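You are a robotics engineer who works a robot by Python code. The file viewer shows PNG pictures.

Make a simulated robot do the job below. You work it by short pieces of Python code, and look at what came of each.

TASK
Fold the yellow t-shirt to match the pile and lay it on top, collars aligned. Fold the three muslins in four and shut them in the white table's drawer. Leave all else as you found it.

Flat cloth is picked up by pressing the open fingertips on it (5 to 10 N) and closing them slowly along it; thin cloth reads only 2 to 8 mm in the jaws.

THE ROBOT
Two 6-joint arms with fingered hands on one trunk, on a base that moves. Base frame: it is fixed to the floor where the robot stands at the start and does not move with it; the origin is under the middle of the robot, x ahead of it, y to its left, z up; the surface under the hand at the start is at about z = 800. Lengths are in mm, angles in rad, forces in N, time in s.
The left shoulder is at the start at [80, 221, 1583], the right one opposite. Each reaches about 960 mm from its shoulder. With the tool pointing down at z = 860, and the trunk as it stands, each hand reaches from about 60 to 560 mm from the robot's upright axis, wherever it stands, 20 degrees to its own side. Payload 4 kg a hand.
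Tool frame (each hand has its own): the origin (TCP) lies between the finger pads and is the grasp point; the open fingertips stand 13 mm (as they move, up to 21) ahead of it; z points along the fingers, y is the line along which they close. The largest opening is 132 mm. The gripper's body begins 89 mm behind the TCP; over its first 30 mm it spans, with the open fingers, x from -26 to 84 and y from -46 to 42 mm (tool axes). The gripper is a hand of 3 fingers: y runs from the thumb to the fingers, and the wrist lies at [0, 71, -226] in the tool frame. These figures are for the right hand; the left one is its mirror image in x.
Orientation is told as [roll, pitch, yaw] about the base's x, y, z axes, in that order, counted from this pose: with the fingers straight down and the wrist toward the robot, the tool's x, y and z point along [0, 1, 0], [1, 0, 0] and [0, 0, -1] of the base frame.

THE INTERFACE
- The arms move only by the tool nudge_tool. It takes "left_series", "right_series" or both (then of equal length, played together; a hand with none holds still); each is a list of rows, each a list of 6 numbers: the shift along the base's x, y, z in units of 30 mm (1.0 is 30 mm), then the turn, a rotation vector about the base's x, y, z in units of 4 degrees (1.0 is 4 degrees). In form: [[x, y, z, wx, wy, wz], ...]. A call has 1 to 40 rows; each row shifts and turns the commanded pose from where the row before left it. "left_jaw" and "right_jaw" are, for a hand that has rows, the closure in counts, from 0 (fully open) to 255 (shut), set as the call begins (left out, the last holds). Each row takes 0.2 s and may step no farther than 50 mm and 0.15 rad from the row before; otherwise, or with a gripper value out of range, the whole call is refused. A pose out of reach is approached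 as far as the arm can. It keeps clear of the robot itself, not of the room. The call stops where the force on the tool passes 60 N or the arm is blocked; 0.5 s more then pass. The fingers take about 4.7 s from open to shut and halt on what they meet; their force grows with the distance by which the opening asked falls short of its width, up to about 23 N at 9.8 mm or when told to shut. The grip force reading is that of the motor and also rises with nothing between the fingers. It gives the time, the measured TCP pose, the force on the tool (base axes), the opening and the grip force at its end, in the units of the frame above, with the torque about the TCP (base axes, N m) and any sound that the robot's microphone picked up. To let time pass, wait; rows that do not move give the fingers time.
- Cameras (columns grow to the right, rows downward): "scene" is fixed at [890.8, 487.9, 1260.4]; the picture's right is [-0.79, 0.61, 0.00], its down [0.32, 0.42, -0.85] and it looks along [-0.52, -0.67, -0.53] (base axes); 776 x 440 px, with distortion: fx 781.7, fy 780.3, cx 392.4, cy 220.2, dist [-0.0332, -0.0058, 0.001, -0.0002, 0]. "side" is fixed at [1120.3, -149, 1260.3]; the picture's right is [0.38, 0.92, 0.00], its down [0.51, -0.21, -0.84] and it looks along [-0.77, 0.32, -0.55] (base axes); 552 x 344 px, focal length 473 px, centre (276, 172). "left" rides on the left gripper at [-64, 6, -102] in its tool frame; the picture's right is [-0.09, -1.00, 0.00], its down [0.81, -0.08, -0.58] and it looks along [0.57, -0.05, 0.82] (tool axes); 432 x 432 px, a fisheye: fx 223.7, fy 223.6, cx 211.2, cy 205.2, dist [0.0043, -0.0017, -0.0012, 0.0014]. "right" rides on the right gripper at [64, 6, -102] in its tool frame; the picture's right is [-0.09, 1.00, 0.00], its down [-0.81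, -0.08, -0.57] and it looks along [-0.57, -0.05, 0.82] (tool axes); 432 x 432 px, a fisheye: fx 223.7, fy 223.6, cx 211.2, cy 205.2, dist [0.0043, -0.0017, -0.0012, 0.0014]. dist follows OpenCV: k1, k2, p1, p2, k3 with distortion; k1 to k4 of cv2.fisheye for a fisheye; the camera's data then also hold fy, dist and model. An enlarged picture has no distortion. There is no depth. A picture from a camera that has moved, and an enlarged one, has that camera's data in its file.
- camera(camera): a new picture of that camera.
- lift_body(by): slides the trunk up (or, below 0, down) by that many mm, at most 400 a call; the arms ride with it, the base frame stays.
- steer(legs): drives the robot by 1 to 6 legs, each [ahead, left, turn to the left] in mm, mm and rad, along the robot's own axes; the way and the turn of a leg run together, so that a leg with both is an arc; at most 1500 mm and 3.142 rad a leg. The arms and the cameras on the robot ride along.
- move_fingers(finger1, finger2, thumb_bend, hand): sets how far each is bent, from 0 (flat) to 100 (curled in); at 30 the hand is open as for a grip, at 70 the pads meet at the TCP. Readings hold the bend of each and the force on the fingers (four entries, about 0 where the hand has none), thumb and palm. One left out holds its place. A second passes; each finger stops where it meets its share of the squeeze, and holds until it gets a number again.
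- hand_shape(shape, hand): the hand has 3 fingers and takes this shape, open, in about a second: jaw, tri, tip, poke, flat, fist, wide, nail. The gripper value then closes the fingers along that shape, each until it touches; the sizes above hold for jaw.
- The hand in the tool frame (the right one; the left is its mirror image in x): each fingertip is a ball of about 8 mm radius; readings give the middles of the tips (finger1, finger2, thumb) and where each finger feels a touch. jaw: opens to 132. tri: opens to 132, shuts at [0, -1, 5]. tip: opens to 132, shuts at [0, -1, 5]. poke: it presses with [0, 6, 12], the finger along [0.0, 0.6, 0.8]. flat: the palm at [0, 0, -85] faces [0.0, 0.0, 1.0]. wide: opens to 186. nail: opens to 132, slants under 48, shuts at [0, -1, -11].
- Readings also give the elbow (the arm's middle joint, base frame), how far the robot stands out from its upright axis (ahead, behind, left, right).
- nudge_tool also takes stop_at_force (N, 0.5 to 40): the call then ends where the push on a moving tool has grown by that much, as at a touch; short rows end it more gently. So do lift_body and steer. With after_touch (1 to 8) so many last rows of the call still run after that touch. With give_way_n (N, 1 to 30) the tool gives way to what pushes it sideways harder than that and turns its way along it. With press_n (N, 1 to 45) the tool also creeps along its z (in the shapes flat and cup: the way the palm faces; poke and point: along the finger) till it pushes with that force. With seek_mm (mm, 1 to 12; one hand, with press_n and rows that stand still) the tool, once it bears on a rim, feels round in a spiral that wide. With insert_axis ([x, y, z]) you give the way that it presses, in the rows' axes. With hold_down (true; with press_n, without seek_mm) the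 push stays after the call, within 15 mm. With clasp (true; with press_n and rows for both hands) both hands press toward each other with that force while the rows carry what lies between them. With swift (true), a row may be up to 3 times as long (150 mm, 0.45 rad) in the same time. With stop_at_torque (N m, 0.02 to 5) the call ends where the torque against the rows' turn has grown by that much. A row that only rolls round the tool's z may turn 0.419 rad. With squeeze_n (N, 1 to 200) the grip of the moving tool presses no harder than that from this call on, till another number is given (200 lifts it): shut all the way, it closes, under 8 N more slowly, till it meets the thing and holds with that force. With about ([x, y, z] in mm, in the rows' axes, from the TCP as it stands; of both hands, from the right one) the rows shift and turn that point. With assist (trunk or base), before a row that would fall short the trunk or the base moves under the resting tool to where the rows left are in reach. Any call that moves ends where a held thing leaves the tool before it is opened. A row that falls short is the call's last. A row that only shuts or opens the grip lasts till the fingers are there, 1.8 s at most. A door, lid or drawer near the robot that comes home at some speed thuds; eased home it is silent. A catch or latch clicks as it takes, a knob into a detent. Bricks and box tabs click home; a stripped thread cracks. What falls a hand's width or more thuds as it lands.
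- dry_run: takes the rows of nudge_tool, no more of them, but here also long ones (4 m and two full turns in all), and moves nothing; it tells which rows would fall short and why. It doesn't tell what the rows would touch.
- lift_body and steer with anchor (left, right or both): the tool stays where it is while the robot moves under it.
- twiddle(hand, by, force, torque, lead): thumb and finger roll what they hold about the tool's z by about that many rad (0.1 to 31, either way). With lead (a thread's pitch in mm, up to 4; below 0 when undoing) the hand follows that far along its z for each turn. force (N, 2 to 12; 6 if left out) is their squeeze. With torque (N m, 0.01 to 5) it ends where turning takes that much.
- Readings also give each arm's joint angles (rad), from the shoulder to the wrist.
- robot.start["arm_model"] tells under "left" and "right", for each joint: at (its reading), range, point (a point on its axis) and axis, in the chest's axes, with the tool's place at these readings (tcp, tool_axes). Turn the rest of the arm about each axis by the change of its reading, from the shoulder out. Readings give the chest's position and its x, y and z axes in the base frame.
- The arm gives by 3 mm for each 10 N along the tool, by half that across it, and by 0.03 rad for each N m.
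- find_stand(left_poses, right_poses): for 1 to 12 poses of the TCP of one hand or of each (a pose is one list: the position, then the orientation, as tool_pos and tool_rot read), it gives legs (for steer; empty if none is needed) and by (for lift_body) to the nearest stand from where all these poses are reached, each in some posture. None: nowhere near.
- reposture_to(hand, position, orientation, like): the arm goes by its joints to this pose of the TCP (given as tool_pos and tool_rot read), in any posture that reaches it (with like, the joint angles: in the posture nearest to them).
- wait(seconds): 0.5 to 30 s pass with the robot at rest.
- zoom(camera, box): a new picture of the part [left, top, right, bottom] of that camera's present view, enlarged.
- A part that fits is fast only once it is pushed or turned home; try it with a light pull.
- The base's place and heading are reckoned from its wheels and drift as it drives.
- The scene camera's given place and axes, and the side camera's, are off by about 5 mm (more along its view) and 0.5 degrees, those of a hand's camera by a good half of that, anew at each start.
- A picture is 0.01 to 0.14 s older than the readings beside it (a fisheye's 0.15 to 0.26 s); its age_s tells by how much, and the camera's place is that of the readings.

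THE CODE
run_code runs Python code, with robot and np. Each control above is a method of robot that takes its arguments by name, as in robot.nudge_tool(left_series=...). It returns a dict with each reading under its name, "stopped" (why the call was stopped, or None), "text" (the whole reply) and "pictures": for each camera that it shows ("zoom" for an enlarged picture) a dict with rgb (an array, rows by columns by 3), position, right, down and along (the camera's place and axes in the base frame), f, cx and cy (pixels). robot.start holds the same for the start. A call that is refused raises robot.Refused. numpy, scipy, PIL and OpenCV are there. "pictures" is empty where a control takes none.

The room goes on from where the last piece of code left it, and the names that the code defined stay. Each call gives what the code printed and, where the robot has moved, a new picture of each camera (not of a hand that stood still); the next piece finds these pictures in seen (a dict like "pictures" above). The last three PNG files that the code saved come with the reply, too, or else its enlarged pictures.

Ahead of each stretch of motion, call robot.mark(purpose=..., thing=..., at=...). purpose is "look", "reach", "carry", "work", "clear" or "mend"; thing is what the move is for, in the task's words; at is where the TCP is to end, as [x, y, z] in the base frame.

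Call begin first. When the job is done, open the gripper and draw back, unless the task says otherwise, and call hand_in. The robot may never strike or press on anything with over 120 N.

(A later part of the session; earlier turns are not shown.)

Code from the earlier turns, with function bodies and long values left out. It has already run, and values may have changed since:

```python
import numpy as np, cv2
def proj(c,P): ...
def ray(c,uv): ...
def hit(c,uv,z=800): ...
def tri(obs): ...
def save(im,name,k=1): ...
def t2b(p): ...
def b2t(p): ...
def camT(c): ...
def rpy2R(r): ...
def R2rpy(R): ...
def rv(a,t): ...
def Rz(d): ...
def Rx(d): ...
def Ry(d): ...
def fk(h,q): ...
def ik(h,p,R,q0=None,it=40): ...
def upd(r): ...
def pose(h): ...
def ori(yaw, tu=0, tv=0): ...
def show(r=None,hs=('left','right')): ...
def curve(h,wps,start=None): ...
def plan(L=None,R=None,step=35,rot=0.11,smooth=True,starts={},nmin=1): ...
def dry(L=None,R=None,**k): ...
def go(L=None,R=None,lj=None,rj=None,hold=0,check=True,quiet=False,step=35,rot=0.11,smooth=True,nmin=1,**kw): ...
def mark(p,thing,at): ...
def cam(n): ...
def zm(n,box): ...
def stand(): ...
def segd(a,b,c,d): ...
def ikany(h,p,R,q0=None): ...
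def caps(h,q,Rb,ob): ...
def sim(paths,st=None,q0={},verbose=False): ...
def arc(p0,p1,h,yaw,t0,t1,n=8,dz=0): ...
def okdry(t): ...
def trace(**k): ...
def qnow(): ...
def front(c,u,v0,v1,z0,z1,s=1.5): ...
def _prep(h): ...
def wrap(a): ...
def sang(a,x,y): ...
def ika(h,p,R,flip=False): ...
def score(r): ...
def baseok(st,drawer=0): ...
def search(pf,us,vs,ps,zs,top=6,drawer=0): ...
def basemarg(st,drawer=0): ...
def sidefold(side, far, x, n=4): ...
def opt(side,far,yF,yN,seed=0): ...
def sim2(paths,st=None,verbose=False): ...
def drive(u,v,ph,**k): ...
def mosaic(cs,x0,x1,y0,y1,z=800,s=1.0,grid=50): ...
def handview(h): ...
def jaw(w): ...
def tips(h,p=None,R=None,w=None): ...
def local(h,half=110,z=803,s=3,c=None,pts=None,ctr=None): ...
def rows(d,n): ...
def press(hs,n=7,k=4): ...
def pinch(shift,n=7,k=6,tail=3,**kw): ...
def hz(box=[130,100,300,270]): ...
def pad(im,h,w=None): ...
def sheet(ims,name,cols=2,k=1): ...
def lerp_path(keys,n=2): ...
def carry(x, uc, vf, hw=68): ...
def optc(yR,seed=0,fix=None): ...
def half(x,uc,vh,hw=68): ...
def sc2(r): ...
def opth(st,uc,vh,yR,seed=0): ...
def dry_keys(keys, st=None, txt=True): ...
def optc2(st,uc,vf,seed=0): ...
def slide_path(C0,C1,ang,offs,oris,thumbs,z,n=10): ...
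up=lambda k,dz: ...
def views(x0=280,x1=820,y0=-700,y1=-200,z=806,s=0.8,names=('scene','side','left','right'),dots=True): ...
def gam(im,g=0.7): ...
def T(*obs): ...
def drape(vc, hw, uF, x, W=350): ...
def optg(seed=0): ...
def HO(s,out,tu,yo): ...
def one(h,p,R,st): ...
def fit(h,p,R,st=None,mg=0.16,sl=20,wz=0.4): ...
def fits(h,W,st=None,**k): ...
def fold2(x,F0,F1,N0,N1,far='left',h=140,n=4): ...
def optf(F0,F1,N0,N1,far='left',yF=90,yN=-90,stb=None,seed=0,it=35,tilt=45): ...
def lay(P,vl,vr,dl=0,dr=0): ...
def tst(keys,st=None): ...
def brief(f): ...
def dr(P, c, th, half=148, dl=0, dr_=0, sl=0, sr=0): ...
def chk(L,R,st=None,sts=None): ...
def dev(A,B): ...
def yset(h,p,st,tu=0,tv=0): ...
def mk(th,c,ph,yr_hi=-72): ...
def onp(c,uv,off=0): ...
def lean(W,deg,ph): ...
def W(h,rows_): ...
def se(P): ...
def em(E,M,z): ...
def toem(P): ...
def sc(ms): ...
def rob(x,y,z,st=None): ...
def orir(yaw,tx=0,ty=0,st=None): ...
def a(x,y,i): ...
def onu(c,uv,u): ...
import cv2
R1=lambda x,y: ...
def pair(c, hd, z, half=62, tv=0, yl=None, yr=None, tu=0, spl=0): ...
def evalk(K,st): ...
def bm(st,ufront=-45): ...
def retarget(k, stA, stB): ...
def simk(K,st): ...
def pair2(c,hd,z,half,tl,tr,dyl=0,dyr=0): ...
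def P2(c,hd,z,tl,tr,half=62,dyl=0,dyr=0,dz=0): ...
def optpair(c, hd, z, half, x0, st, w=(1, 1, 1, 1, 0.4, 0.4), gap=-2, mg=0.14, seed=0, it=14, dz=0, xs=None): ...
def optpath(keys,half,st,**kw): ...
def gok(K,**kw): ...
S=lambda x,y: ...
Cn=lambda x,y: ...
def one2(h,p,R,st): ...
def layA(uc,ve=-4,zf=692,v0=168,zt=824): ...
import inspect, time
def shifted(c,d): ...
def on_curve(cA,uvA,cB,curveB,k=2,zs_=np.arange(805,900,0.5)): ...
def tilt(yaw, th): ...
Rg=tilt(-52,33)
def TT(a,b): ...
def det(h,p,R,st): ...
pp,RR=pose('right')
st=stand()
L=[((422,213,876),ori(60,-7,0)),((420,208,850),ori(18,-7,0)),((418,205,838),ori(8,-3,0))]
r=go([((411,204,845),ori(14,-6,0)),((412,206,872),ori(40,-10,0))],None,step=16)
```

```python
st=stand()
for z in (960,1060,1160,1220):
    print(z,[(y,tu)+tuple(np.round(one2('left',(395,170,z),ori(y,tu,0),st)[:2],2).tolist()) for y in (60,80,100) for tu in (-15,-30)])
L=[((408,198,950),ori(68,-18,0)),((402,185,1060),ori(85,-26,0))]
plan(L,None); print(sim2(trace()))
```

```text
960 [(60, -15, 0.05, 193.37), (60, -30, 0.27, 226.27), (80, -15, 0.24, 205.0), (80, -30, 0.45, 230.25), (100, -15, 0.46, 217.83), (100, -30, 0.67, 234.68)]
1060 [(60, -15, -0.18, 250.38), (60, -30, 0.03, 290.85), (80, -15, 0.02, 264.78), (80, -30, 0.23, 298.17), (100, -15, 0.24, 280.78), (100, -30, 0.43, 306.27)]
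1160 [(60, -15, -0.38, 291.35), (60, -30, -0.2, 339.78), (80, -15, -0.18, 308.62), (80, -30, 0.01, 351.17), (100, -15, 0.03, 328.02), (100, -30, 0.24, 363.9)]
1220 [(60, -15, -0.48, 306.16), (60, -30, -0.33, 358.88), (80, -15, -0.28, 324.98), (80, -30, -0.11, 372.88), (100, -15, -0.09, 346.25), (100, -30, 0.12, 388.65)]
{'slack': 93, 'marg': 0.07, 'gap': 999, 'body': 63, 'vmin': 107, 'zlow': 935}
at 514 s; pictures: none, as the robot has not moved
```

```python
mark('work','pink muslin',[402,185,1060])
r=go(L,None,step=28,hold=1)
zr=zm('right',[30,0,260,200]); zs=zm('side',[260,0,400,135]); zl=zm('left',[120,0,380,220])
sheet([gam(zl['rgb']),gam(zr['rgb'])],'b.png',2,2); save(gam(zs['rgb']),'a.png',2)
```

```text
l [ 401.9  184.4 1060.7] rpy [-26.  -2.  85.] F [ 1.3  1.4 -2.5] w 0.0 g 22.6 ff [0.0, 0.0, 0.1, 0.0, 0.0]
r [384.8 -40.3 981.9] rpy [  0.  20. -70.] F [-1.4 -0.5 -1.7] w 43.7 g 0.0 ff [0.1, 0.1, 0.0, 0.1, 0.0]
t 517.4 base [-92. -65.] 4.8 chest z 1520.6
at 518 s; pictures: scene, left, side, b.png, a.png
```

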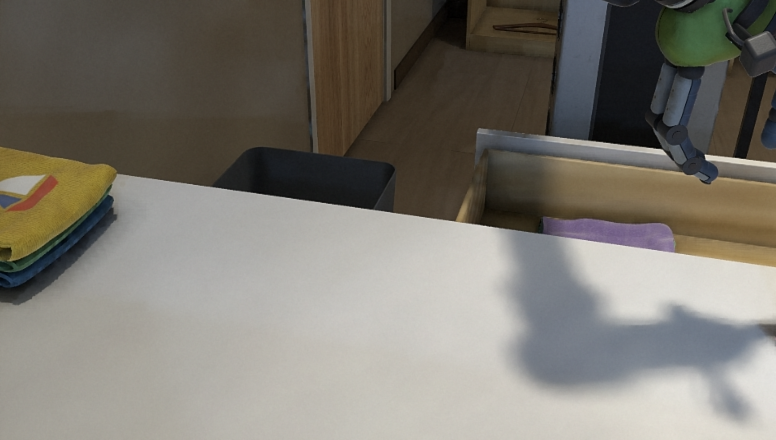

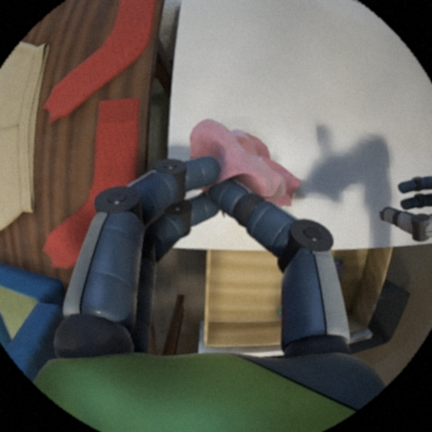

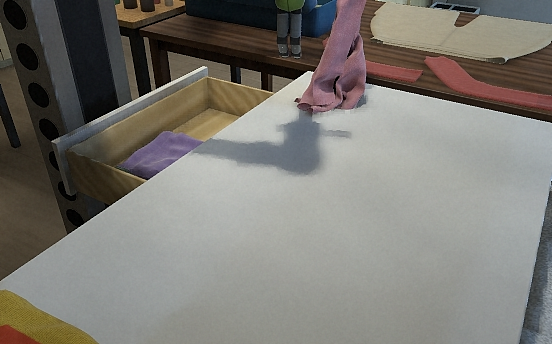

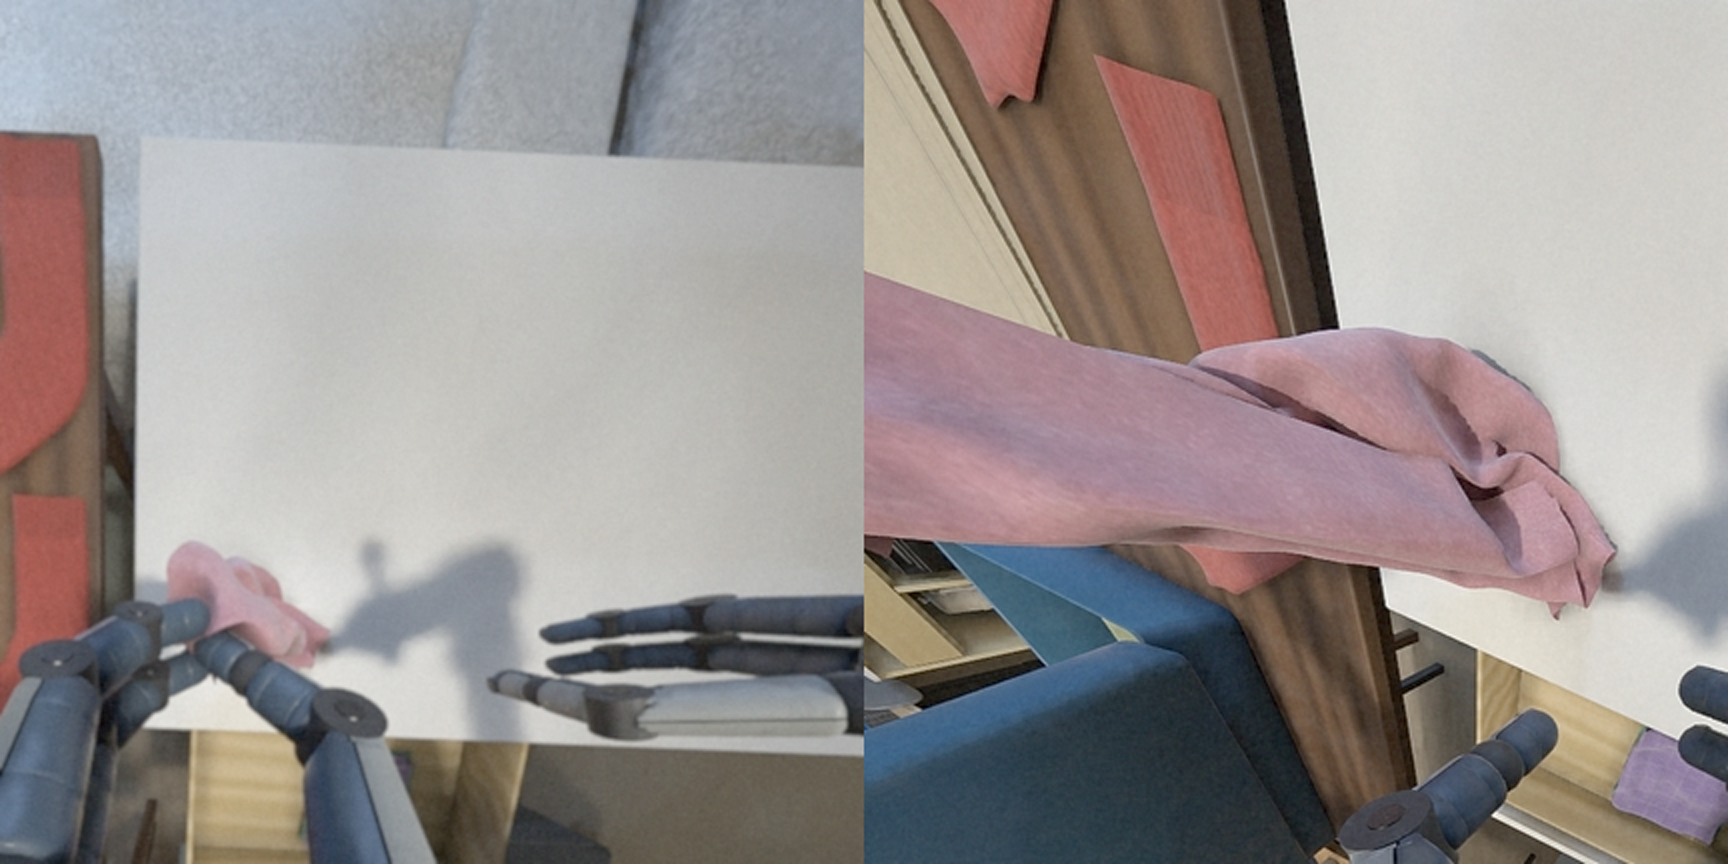

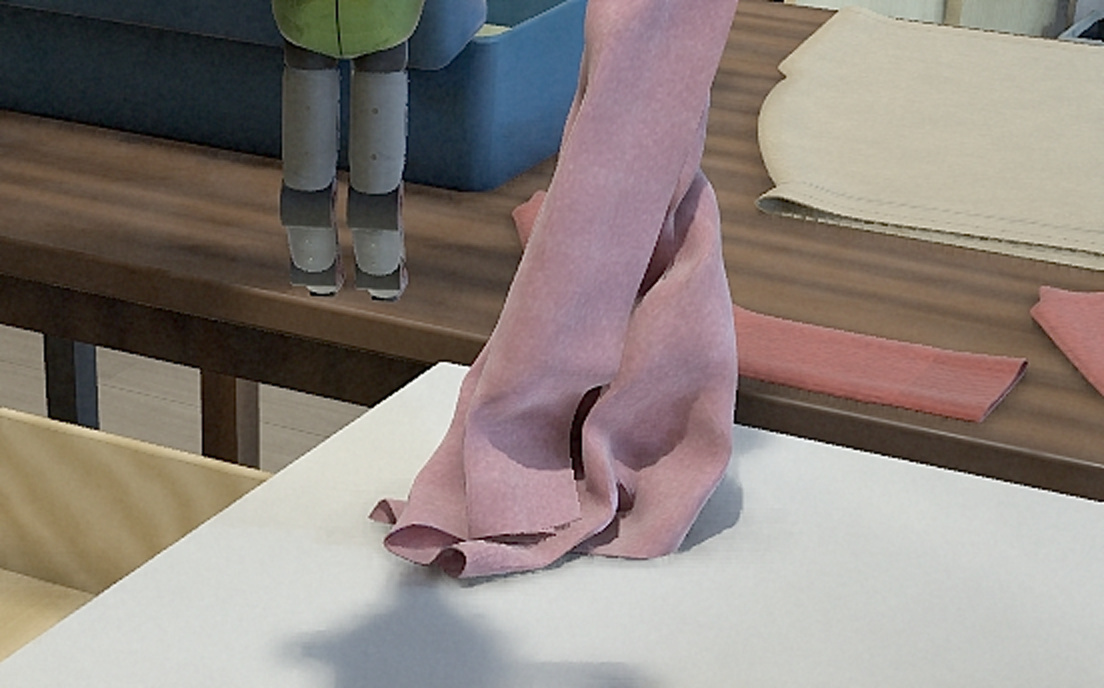

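```python
st=stand()
L=[((402,140,1130),ori(92,-30,0)),((402,80,1190),ori(98,-34,0))]
R=[((385,-80,960),tilt(-72,22)),((380,-120,935),tilt(-75,28))]
plan(L,R); print(sim2(trace()))
r=go(L,R,step=25,hold=2)
zr=zm('right',[30,20,280,220]); zs=zm('side',[230,0,400,160]); zc=zm('scene',[600,100,776,380])
sheet([gam(zr['rgb']),gam(zc['rgb'])[:,170:610]],'b.png',2,2); save(gam(zs['rgb']),'a.png',2)
```

```text
{'slack': 128, 'marg': 0.17, 'gap': 180, 'body': 61, 'vmin': -345, 'zlow': 989}
l [ 402.    79.6 1189.9] rpy [-34.   5.  96.] F [ 0.9  1.6 -2.6] w 0.0 g 23.0 ff [0.1, 0.0, 0.1, 0.1, 0.0]
r [ 379.9 -120.1  934.7] rpy [  0.  28. -75.] F [-1.8  0.2 -1.7] w 43.7 g 0.0 ff [0.0, 0.0, 0.0, 0.0, 0.1]
t 520.6 base [-92. -65.] 4.8 chest z 1520.6
at 521 s; pictures: scene, right, left, side, b.png, a.png
```

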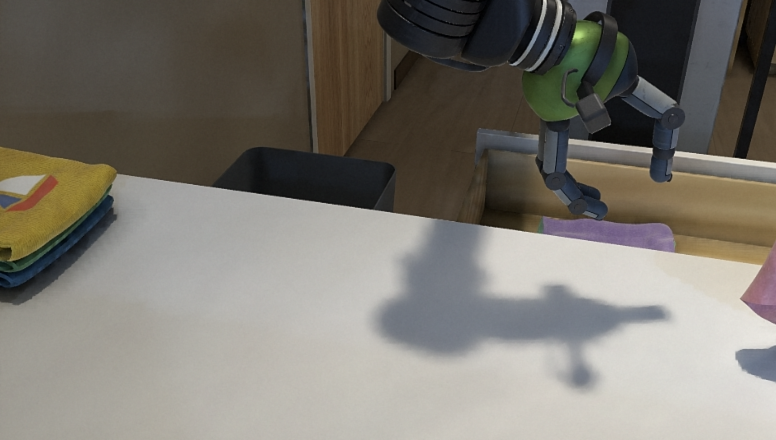

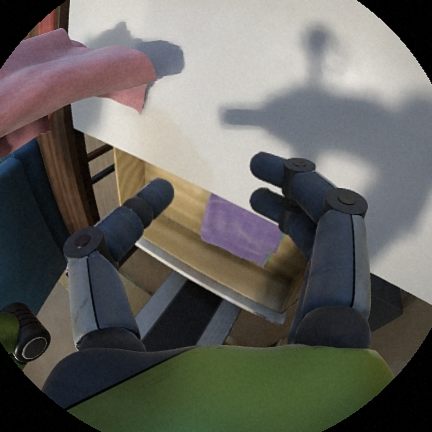

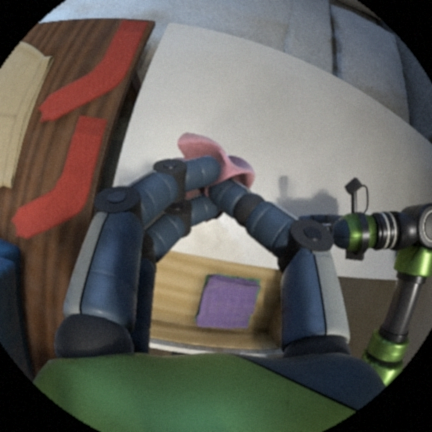

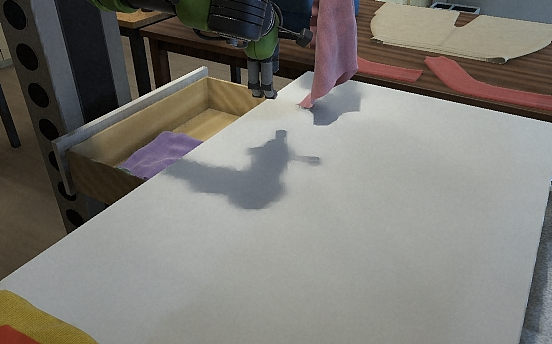

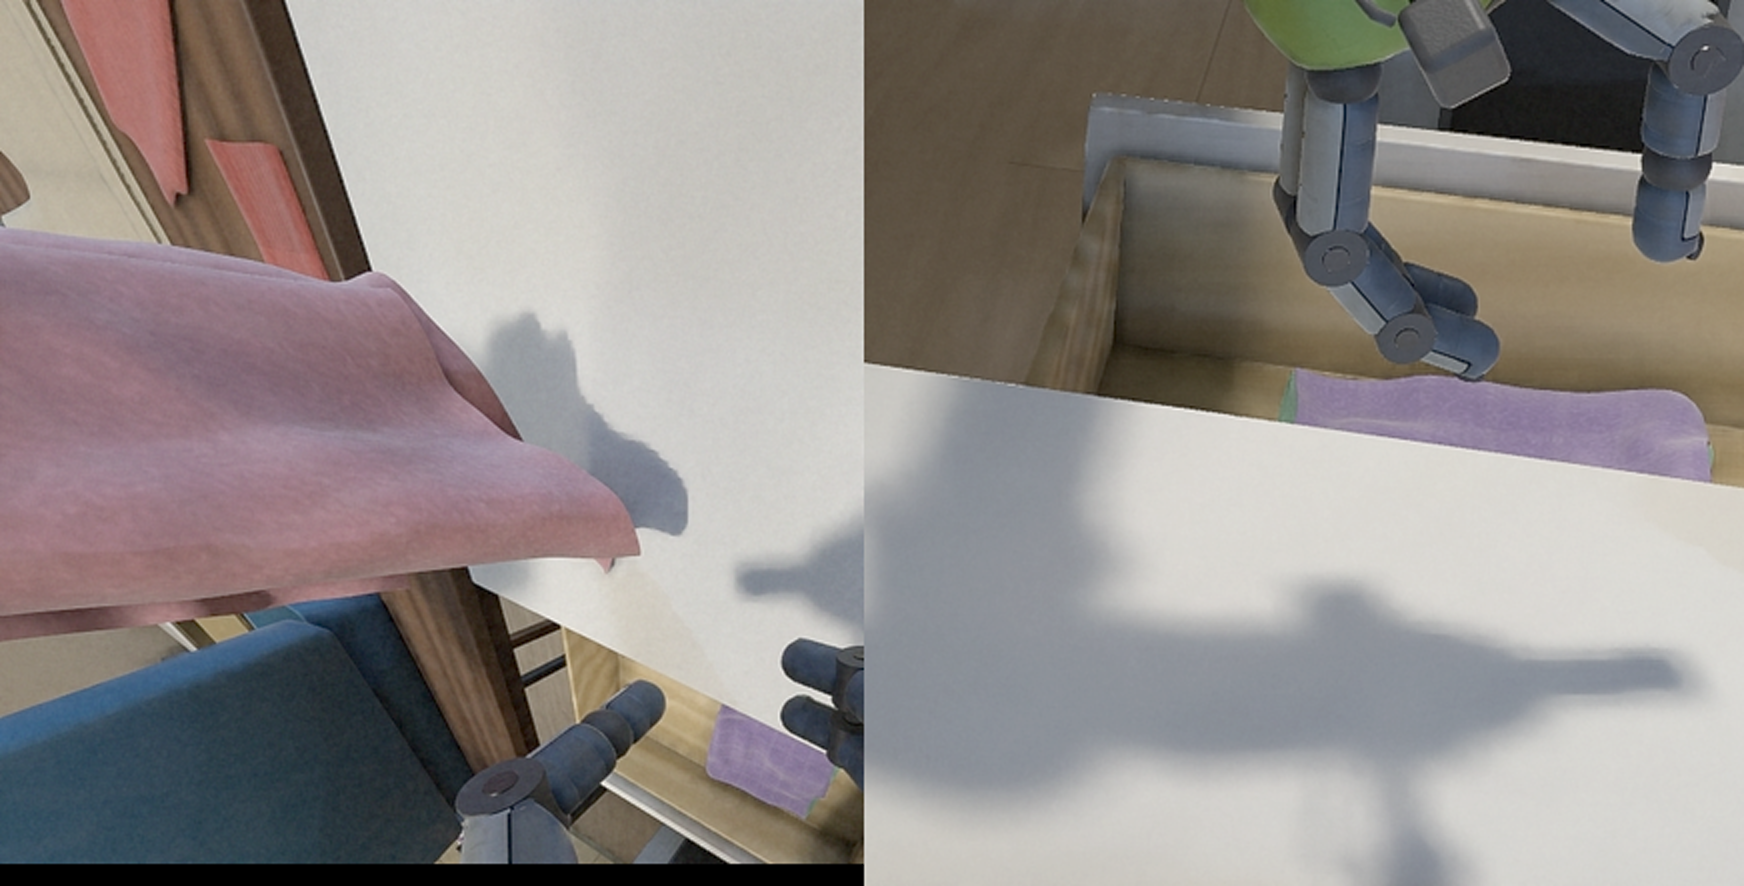

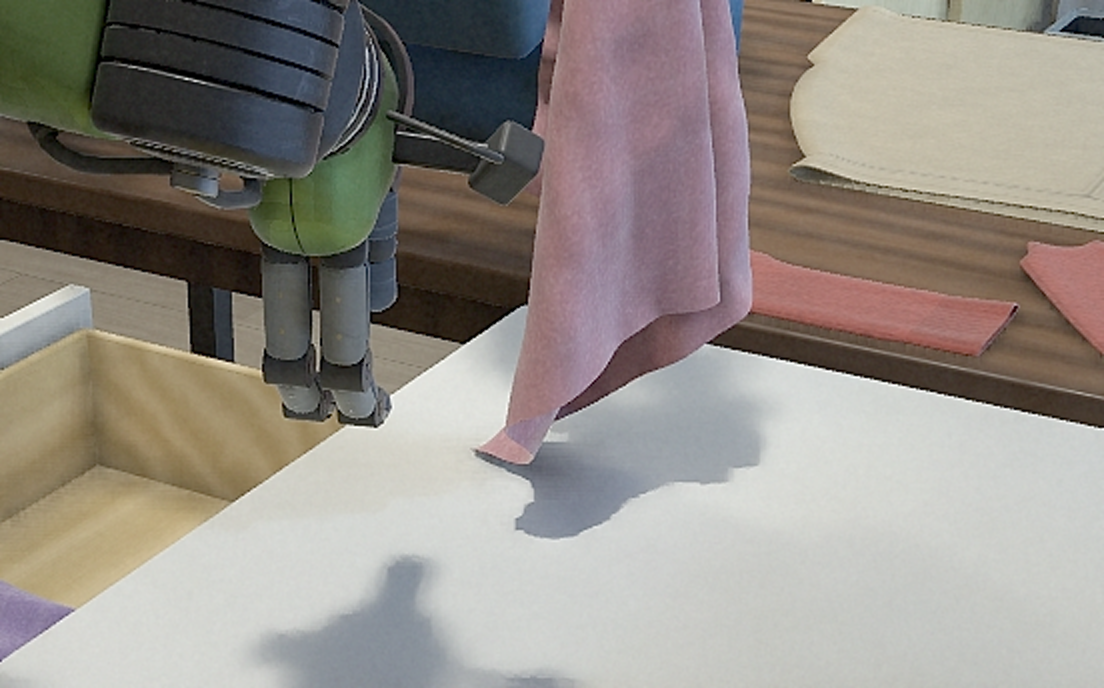

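```python
zr=zm('right',[20,10,130,100]); zs=zm('side',[310,20,375,110]); zl=zm('left',[160,110,280,210])
sheet([gam(zr['rgb']),gam(zl['rgb'])],'b.png',2,2); save(gam(zs['rgb']),'a.png',2)
```

```text
at 523 s; pictures: b.png, a.png
```

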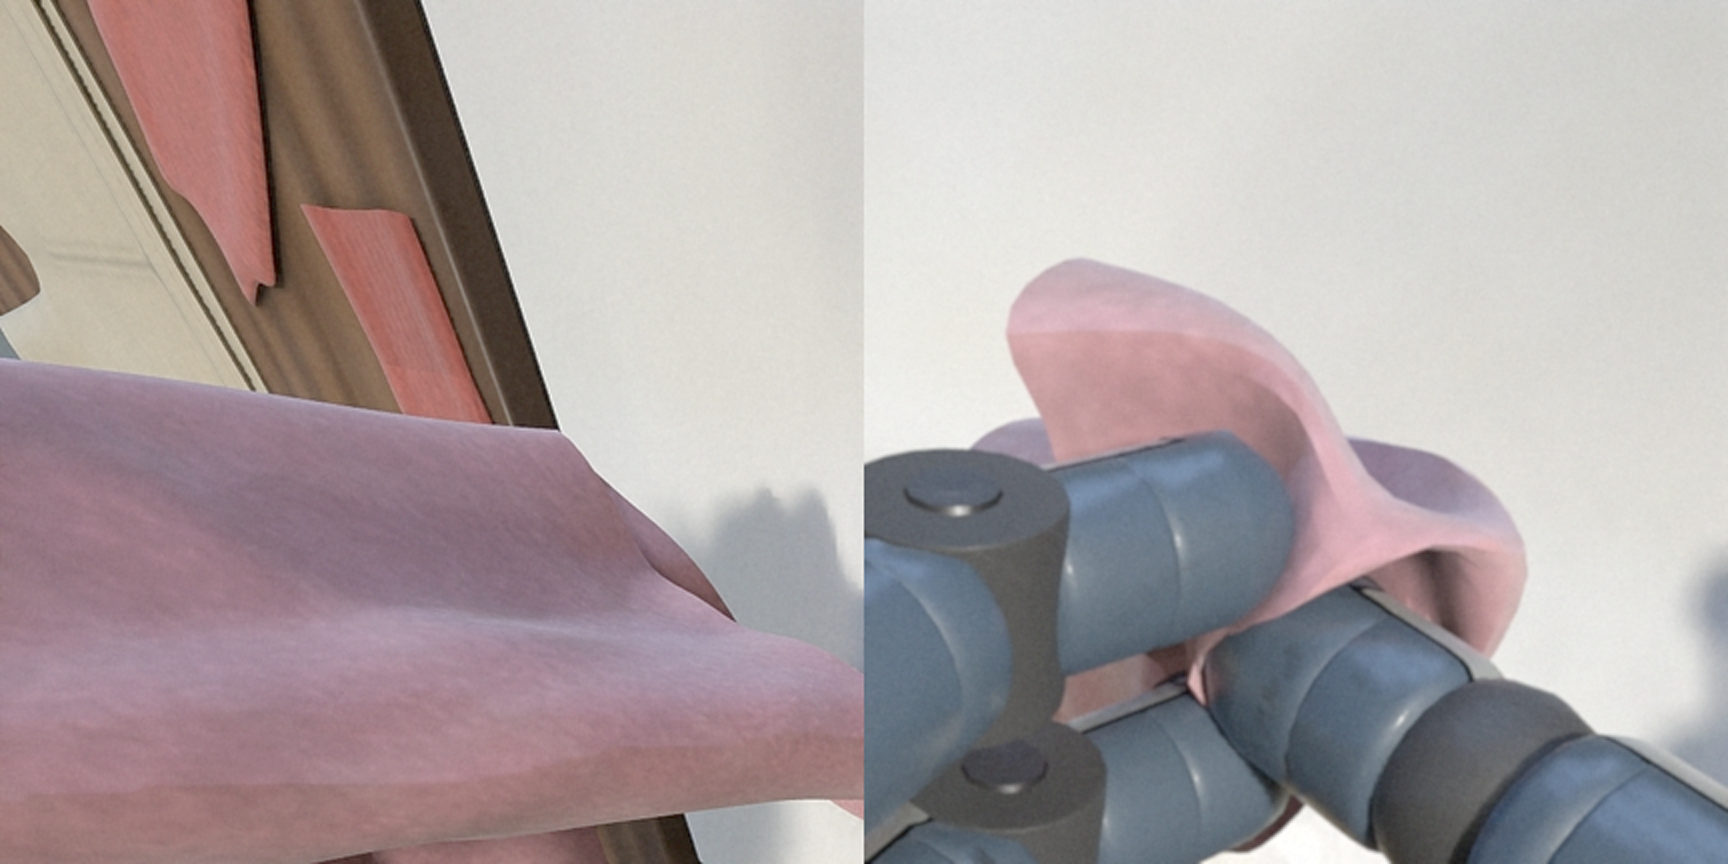

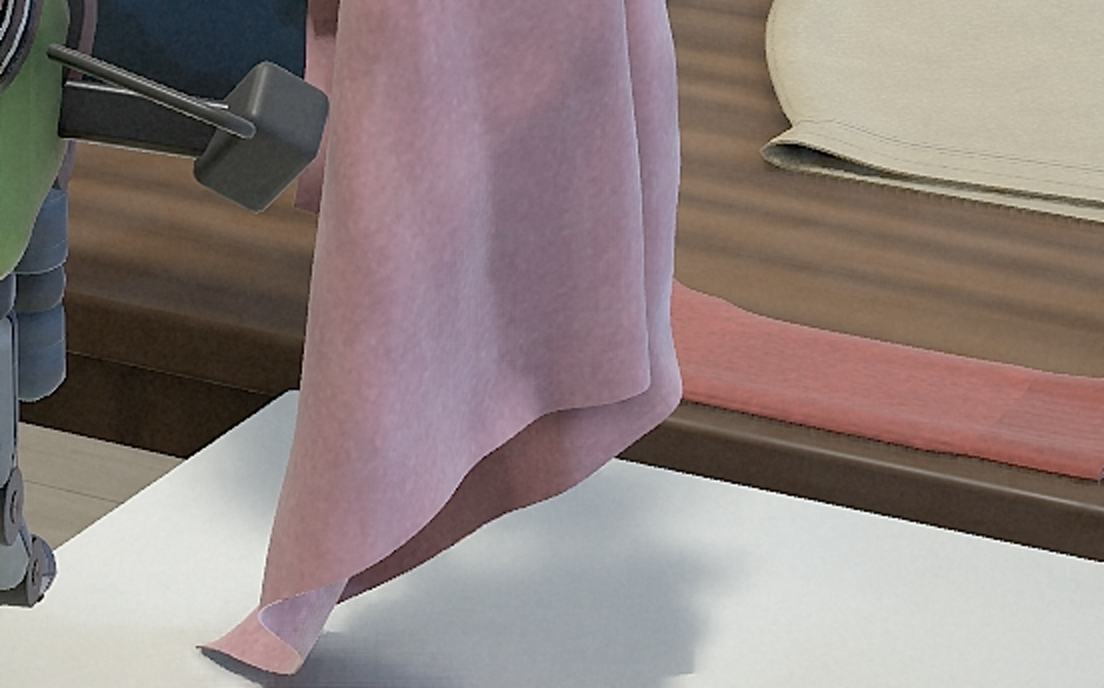

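```python
def TS(a,b): return T((zr,(a[0]/2,a[1]/2)),(zs,(b[0]/2,b[1]/2)))
g_=pose('left')[0]
P_=TS((561,432),(648,388)); print('dist',np.linalg.norm(P_-g_).round())
P_=TS((655,570),(545,412)); print('dist',np.linalg.norm(P_-g_).round())
zr4=zm('right',[0,40,170,180]); zs4=zm('side',[290,0,370,70])
save(gam(zr4['rgb']),'b.png',2.5); save(gam(zs4['rgb']),'a.png',2)
for v_ in (60,80,100,120):
    o_=np.array(zs['position']); d_=np.array(ray(zs,(296/2,210/2))); 
    if d_.ndim>1: d_=d_[1]
    print((o_+d_*(v_-o_[1])/d_[1]).round())
```

```text
[475.  77. 900.] [4.4, 4.4]
dist 299.0
[451.  64. 893.] [4.5, 4.5]
dist 302.0
[379.  60. 941.]
[369.  80. 933.]
[359. 100. 926.]
[349. 120. 918.]
at 523 s; pictures: b.png, a.png
```

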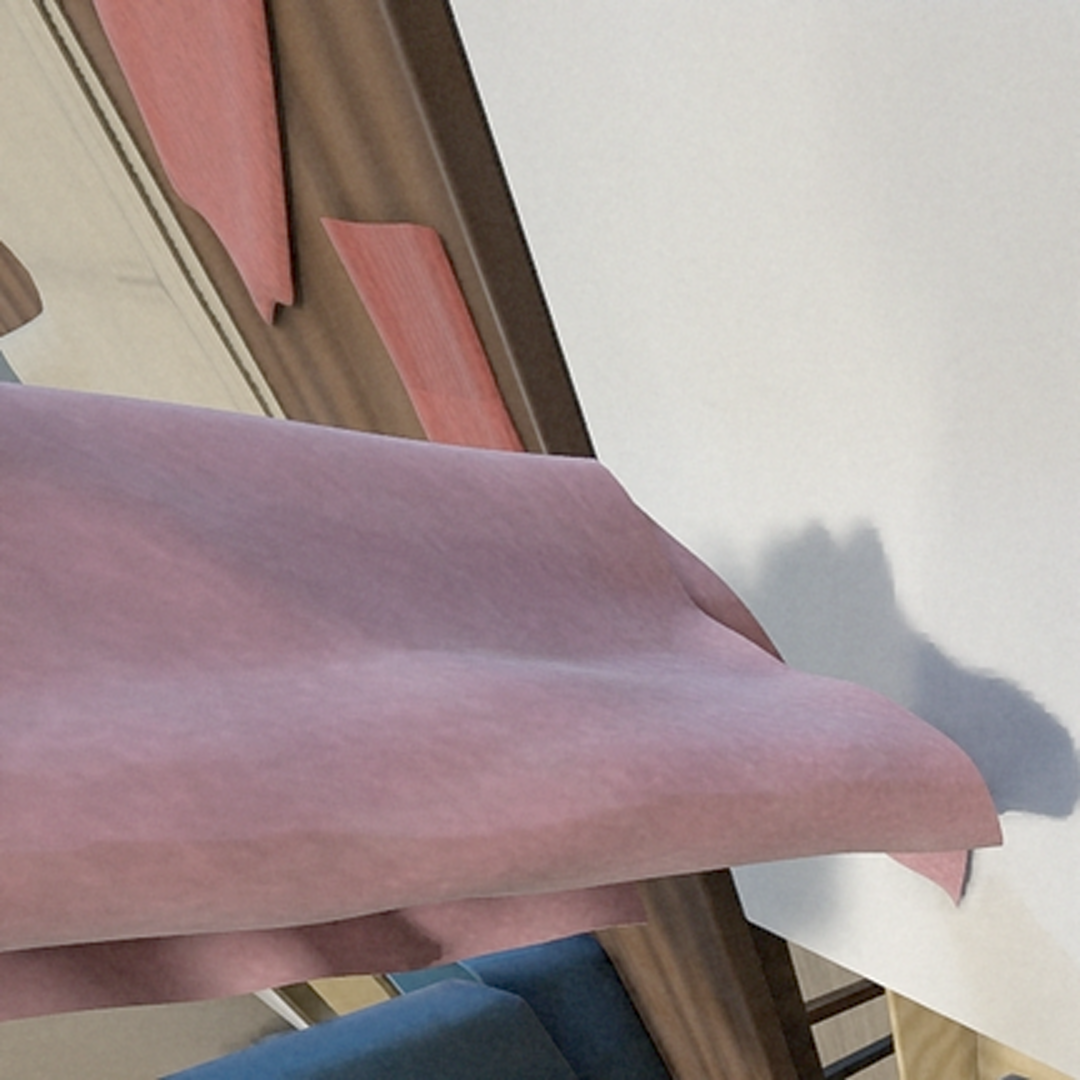

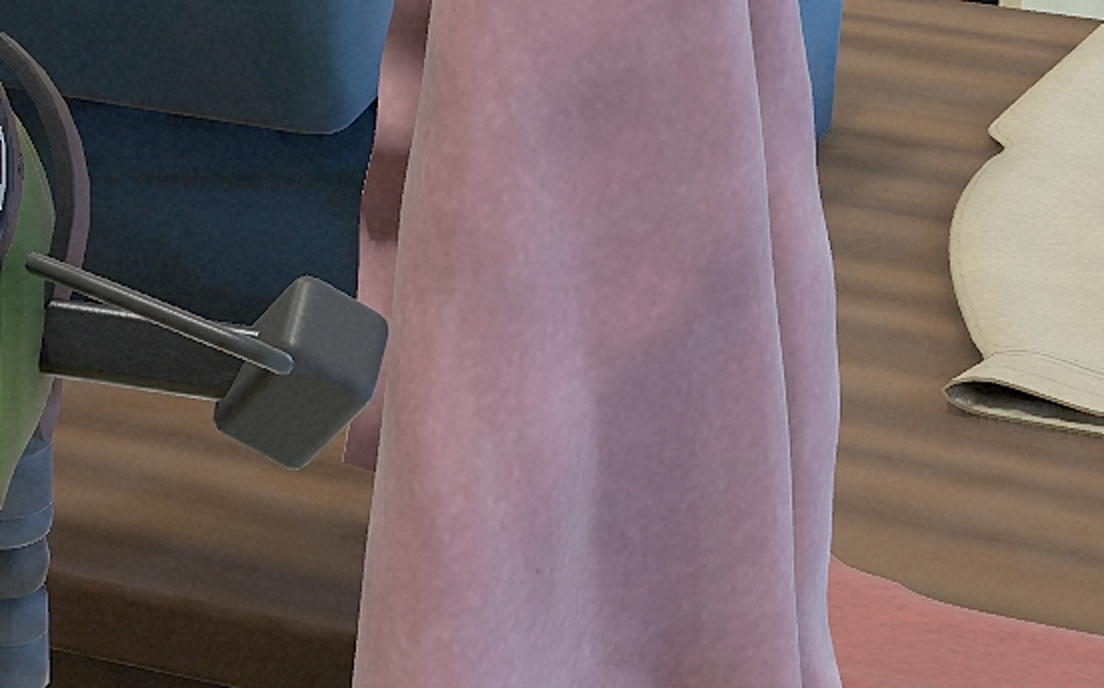

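```python
P3=T((zr4,(646/2.5,924/2.5)),(zs4,(345/2,462/2))); print('dist',np.linalg.norm(P3-g_).round())
# side-camera offset from the right fingertips
zt=zm('side',[235,60,295,110]); im=cv2.resize(gam(zt['rgb']),None,fx=2,fy=2,interpolation=cv2.INTER_CUBIC)
for t in tips('right'):
    uv=np.array(proj(zt,t))*2; rr=int(8*zt['f']*2/np.linalg.norm(t-zt['position'])); cv2.circle(im,(int(uv[0]),int(uv[1])),rr,(255,0,0),1); print(t.round(),uv.round(),rr)
save(im,'a.png',1)
zr5=zm('right',[10,100,90,170]); zl5=zm('left',[170,170,270,260])
sheet([gam(zr5['rgb']),gam(zl5['rgb'])],'b.png',2,2)
print(np.array(proj(zl5,P3))*2+[864,0], np.array(proj(zl5,[475,77,900]))*2+[864,0])
```

```text
[343. 130. 913.] [2.5, 2.5]
dist 288.0
[ 398. -141.  916.] [556. 491.] 61
[ 374. -146.  916.] [382. 463.] 61
[372. -92. 946.] [586. 105.] 59
[760.90606961 502.32735212] [1121.60675432  -55.16045425]
at 523 s; pictures: a.png, b.png
```

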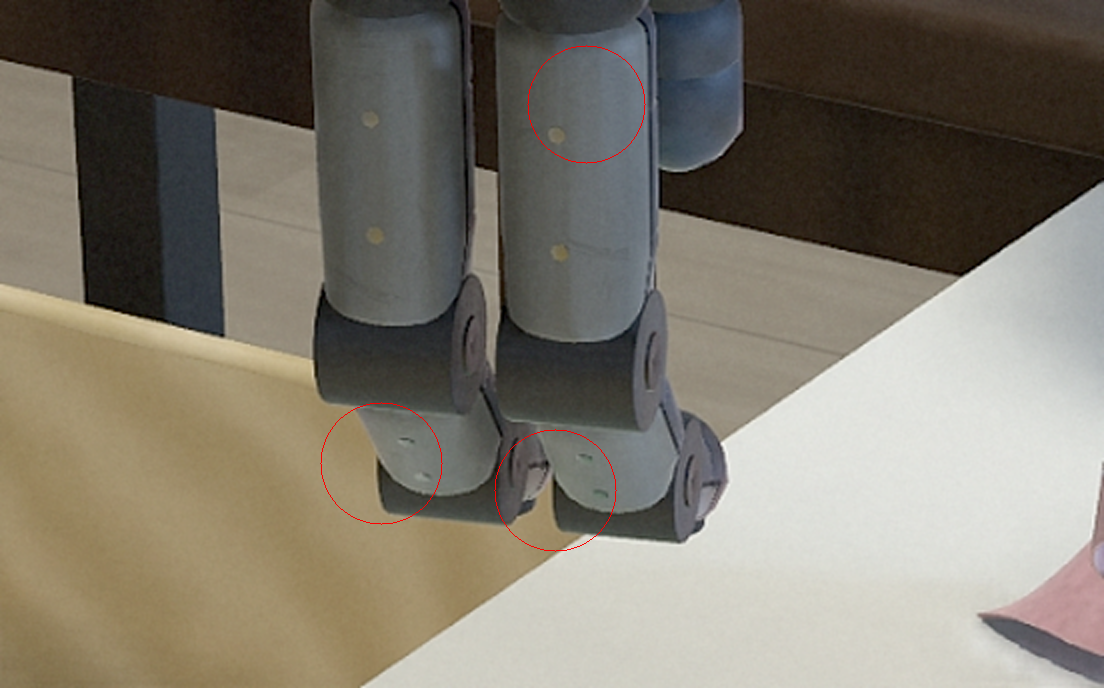

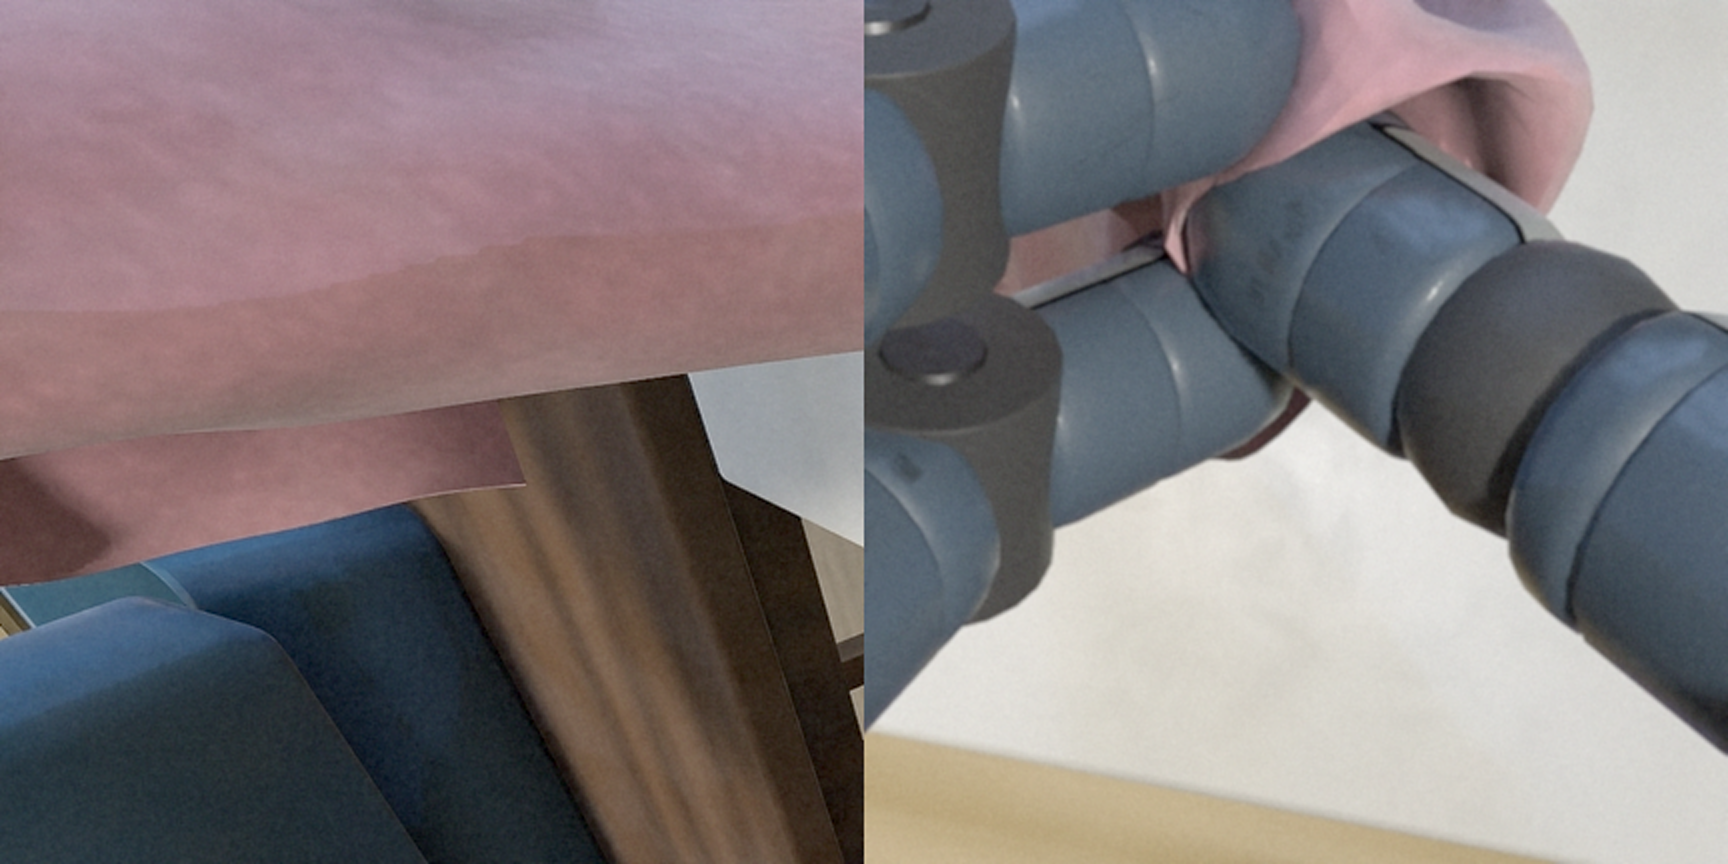

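```python
st=stand()
Ra=ori(-90,-48,0); print(Ra.round(2))
for p_ in [(300,-20,955),(285,105,985),(362,125,925)]:
    print(p_,np.round(one2('right',p_,Ra,st),2))
R=[((320,-60,950),ori(-84,-20,-14)),((283,40,975),ori(-90,-42,-4)),((282,108,985),Ra)]
plan(None,R); print(sim2(trace()))
print(simk([(pose('left'),((362,125,925),Ra))],st))
```

```text
[[ 0.67  0.    0.74]
 [ 0.   -1.    0.  ]
 [ 0.74  0.   -0.67]]
(300, -20, 955) [  0.35 247.59 106.1 ]
(285, 105, 985) [  0.31 211.93 101.81]
(362, 125, 925) [  0.33 133.66 104.08]
{'slack': 128, 'marg': 0.2, 'gap': 999, 'body': 31, 'vmin': -409, 'zlow': 988}
{'slack': 134, 'marg': 0.17, 'gap': 91, 'body': 40, 'vmin': -333, 'zlow': 954}
at 523 s; pictures: none, as the robot has not moved
```

```python
mark('reach','pink muslin',[362,125,925])
r=go(None,R,rj=jaw(50),step=30,hold=1)
zr6=zm('right',[100,0,330,230]); zs6=zm('side',[240,0,390,130])
save(gam(zr6['rgb']),'b.png',2.5); save(gam(zs6['rgb']),'a.png',2)
print(np.array(proj(zr6,P3))*2.5)
```

```text
l [ 401.7   80.3 1189.6] rpy [-34.   5.  96.] F [ 0.7  1.6 -2.8] w 0.0 g 22.9 ff [0.0, 0.0, 0.0, 0.1, 0.1]
r [281.8 108.2 984.4] rpy [ 48.   0. -90.] F [-2.   0.6  0.6] w 50.2 g 0.1 ff [0.1, 0.0, 0.0, 0.0, 0.0]
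t 526.2 base [-92. -65.] 4.8 chest z 1520.6 
[450.01953218 840.73985759]
at 526 s; pictures: scene, right, side, b.png, a.png
```

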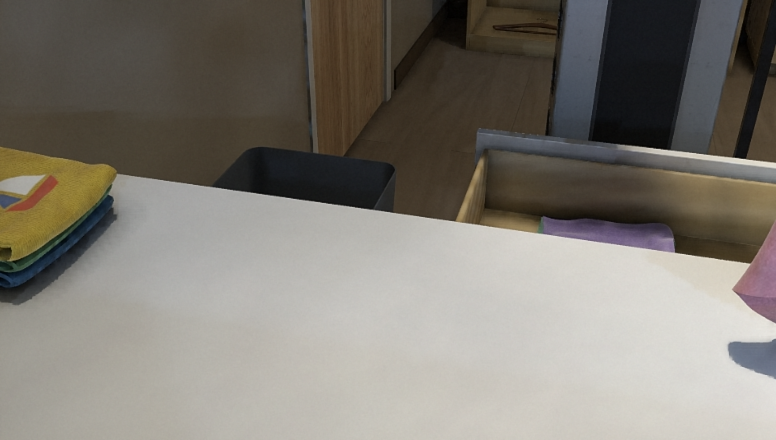

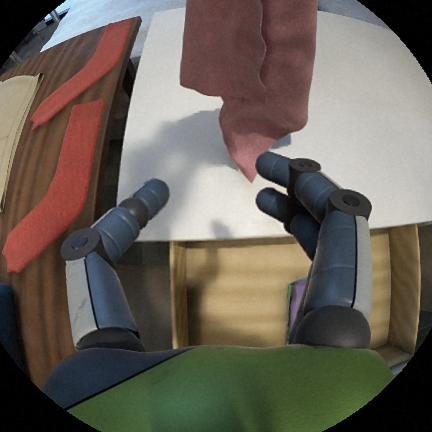

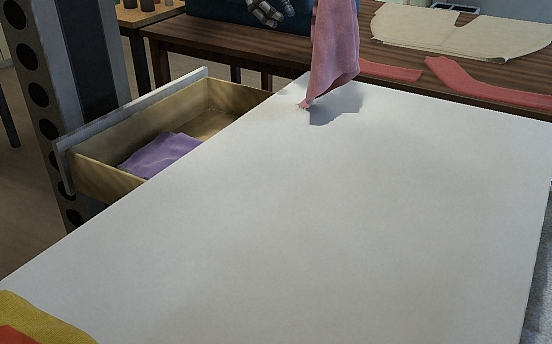

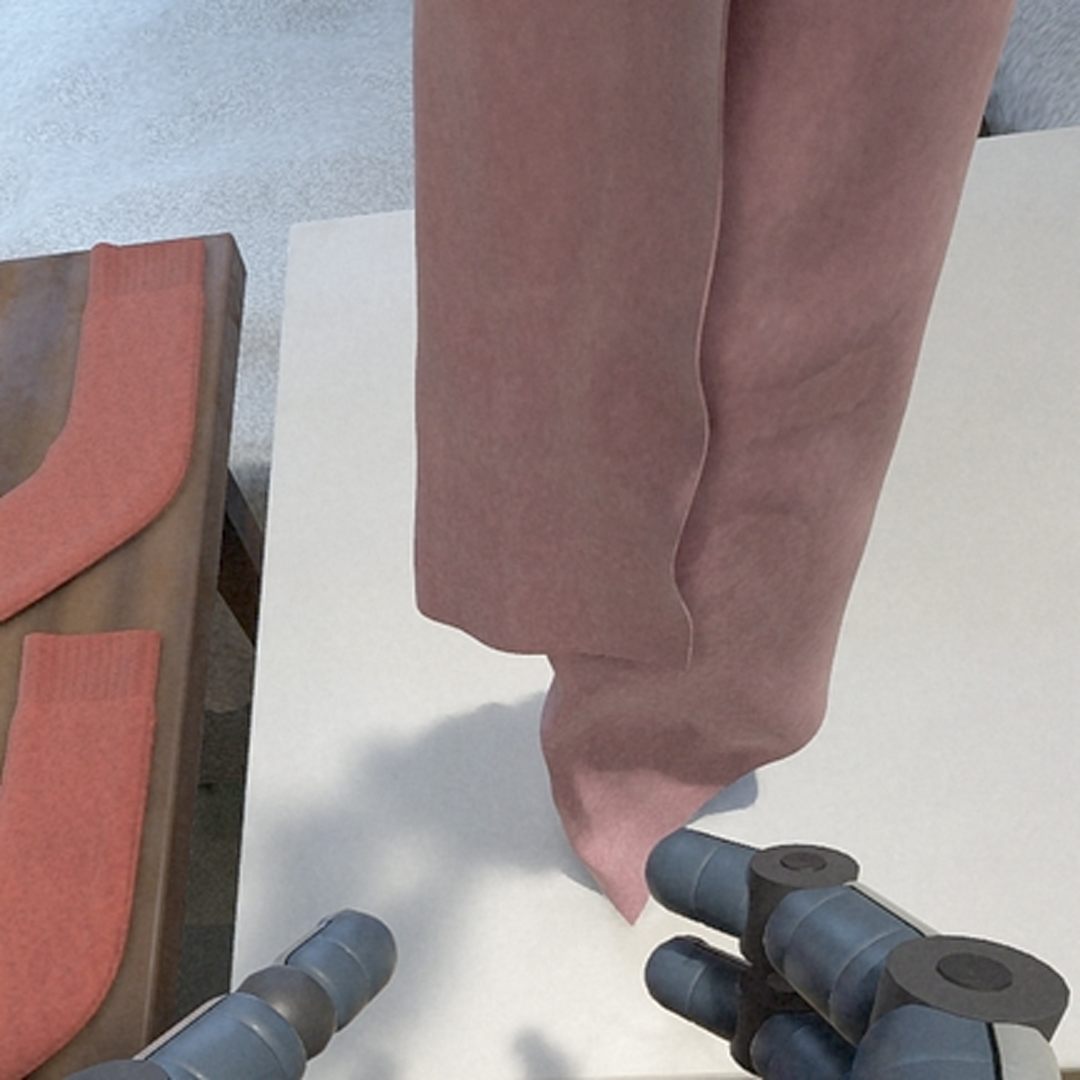

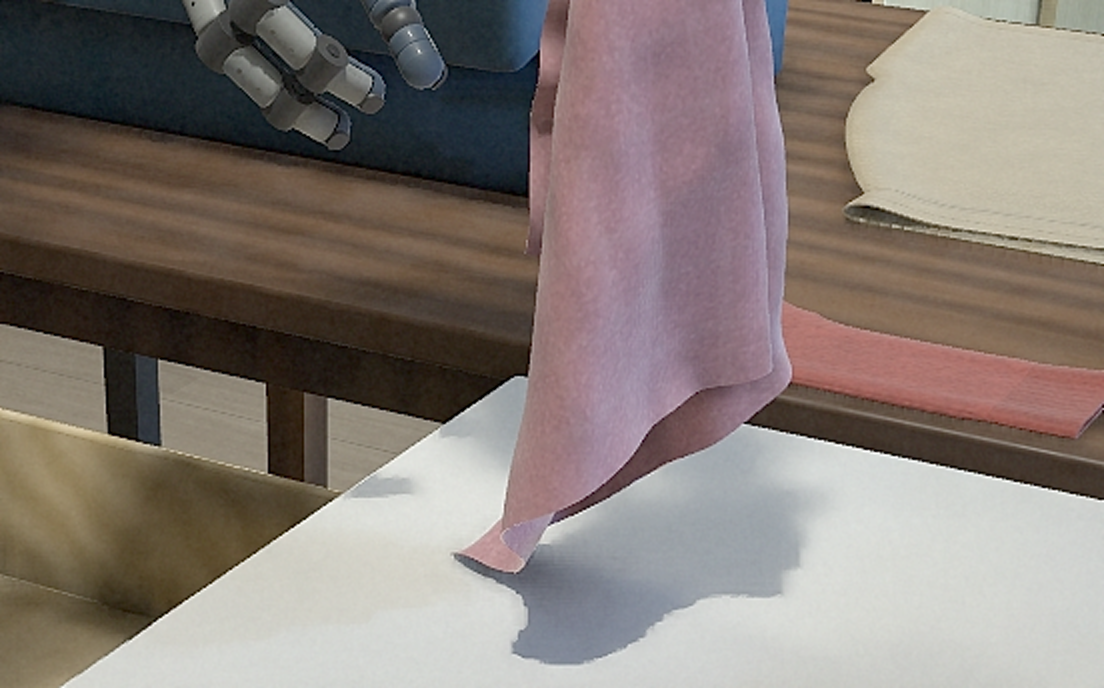

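```python
P3=T((zr6,(688/2.5,668/2.5)),(zs6,(527/2,253/2))); print('dist',np.linalg.norm(P3-g_).round())
P3b=T((zr6,(688/2.5,668/2.5)),(zr5,(526/2,485/2)))
eS=[(527,253),(530,200),(531,140),(533,105),(540,70),(545,20),(548,0)]
for uv in [(691,625),(676,570),(690,505),(707,430),(700,350),(718,200)]:
    b=on_curve(zr6,(uv[0]/2.5,uv[1]/2.5),zs6,eS,zs_=np.arange(880,1100,0.5)); print(uv,round(b[0],1),b[1].round())
for uv in [(620,658),(550,655),(490,645),(420,610)]:
    print('bottom',uv,[hit(zr6,(uv[0]/2.5,uv[1]/2.5),z).round() for z in (P3[2]+5,P3[2]-5,P3[2]-15)])
print('tip C2',hit(zr6,(632/2.5,925/2.5),804).round(),'fold bottom',T((zr6,(815/2.5,735/2.5)),(zs6,(503/2,532/2))))
z1=zm('right',[200,30,320,150]); robot_t=time.time(); 
sheet([gam(z1['rgb']),gam(zm('right',[200,30,320,150])['rgb'])],'b.png',2,2)
```

```text
[380.  57. 940.] [3.5, 3.5]
dist 252.0
[374.  55. 940.] [1.8, 1.8]
(691, 625) 0.2 [385.  55. 946.]
(676, 570) 0.2 [380.  63. 970.]
(690, 505) 0.1 [380.  63. 986.]
(707, 430) 0.3 [ 382.   62. 1000.]
(700, 350) 0.4 [ 381.   67. 1014.]
(718, 200) 0.5 [ 382.   68. 1032.]
bottom (620, 658) [array([378.,  75., 945.]), array([386.,  73., 935.]), array([395.,  72., 925.])]
bottom (550, 655) [array([381.,  94., 945.]), array([390.,  94., 935.]), array([398.,  94., 925.])]
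bottom (490, 645) [array([387., 111., 945.]), array([396., 112., 935.]), array([405., 113., 925.])]
bottom (420, 610) [array([402., 131., 945.]), array([411., 133., 935.]), array([421., 135., 925.])]
[408. -14. 857.] [4.9, 4.9]
tip C2 [345.  60. 804.] fold bottom [408.14518075 -13.80682495 856.92359573]
at 526 s; pictures: b.png
```

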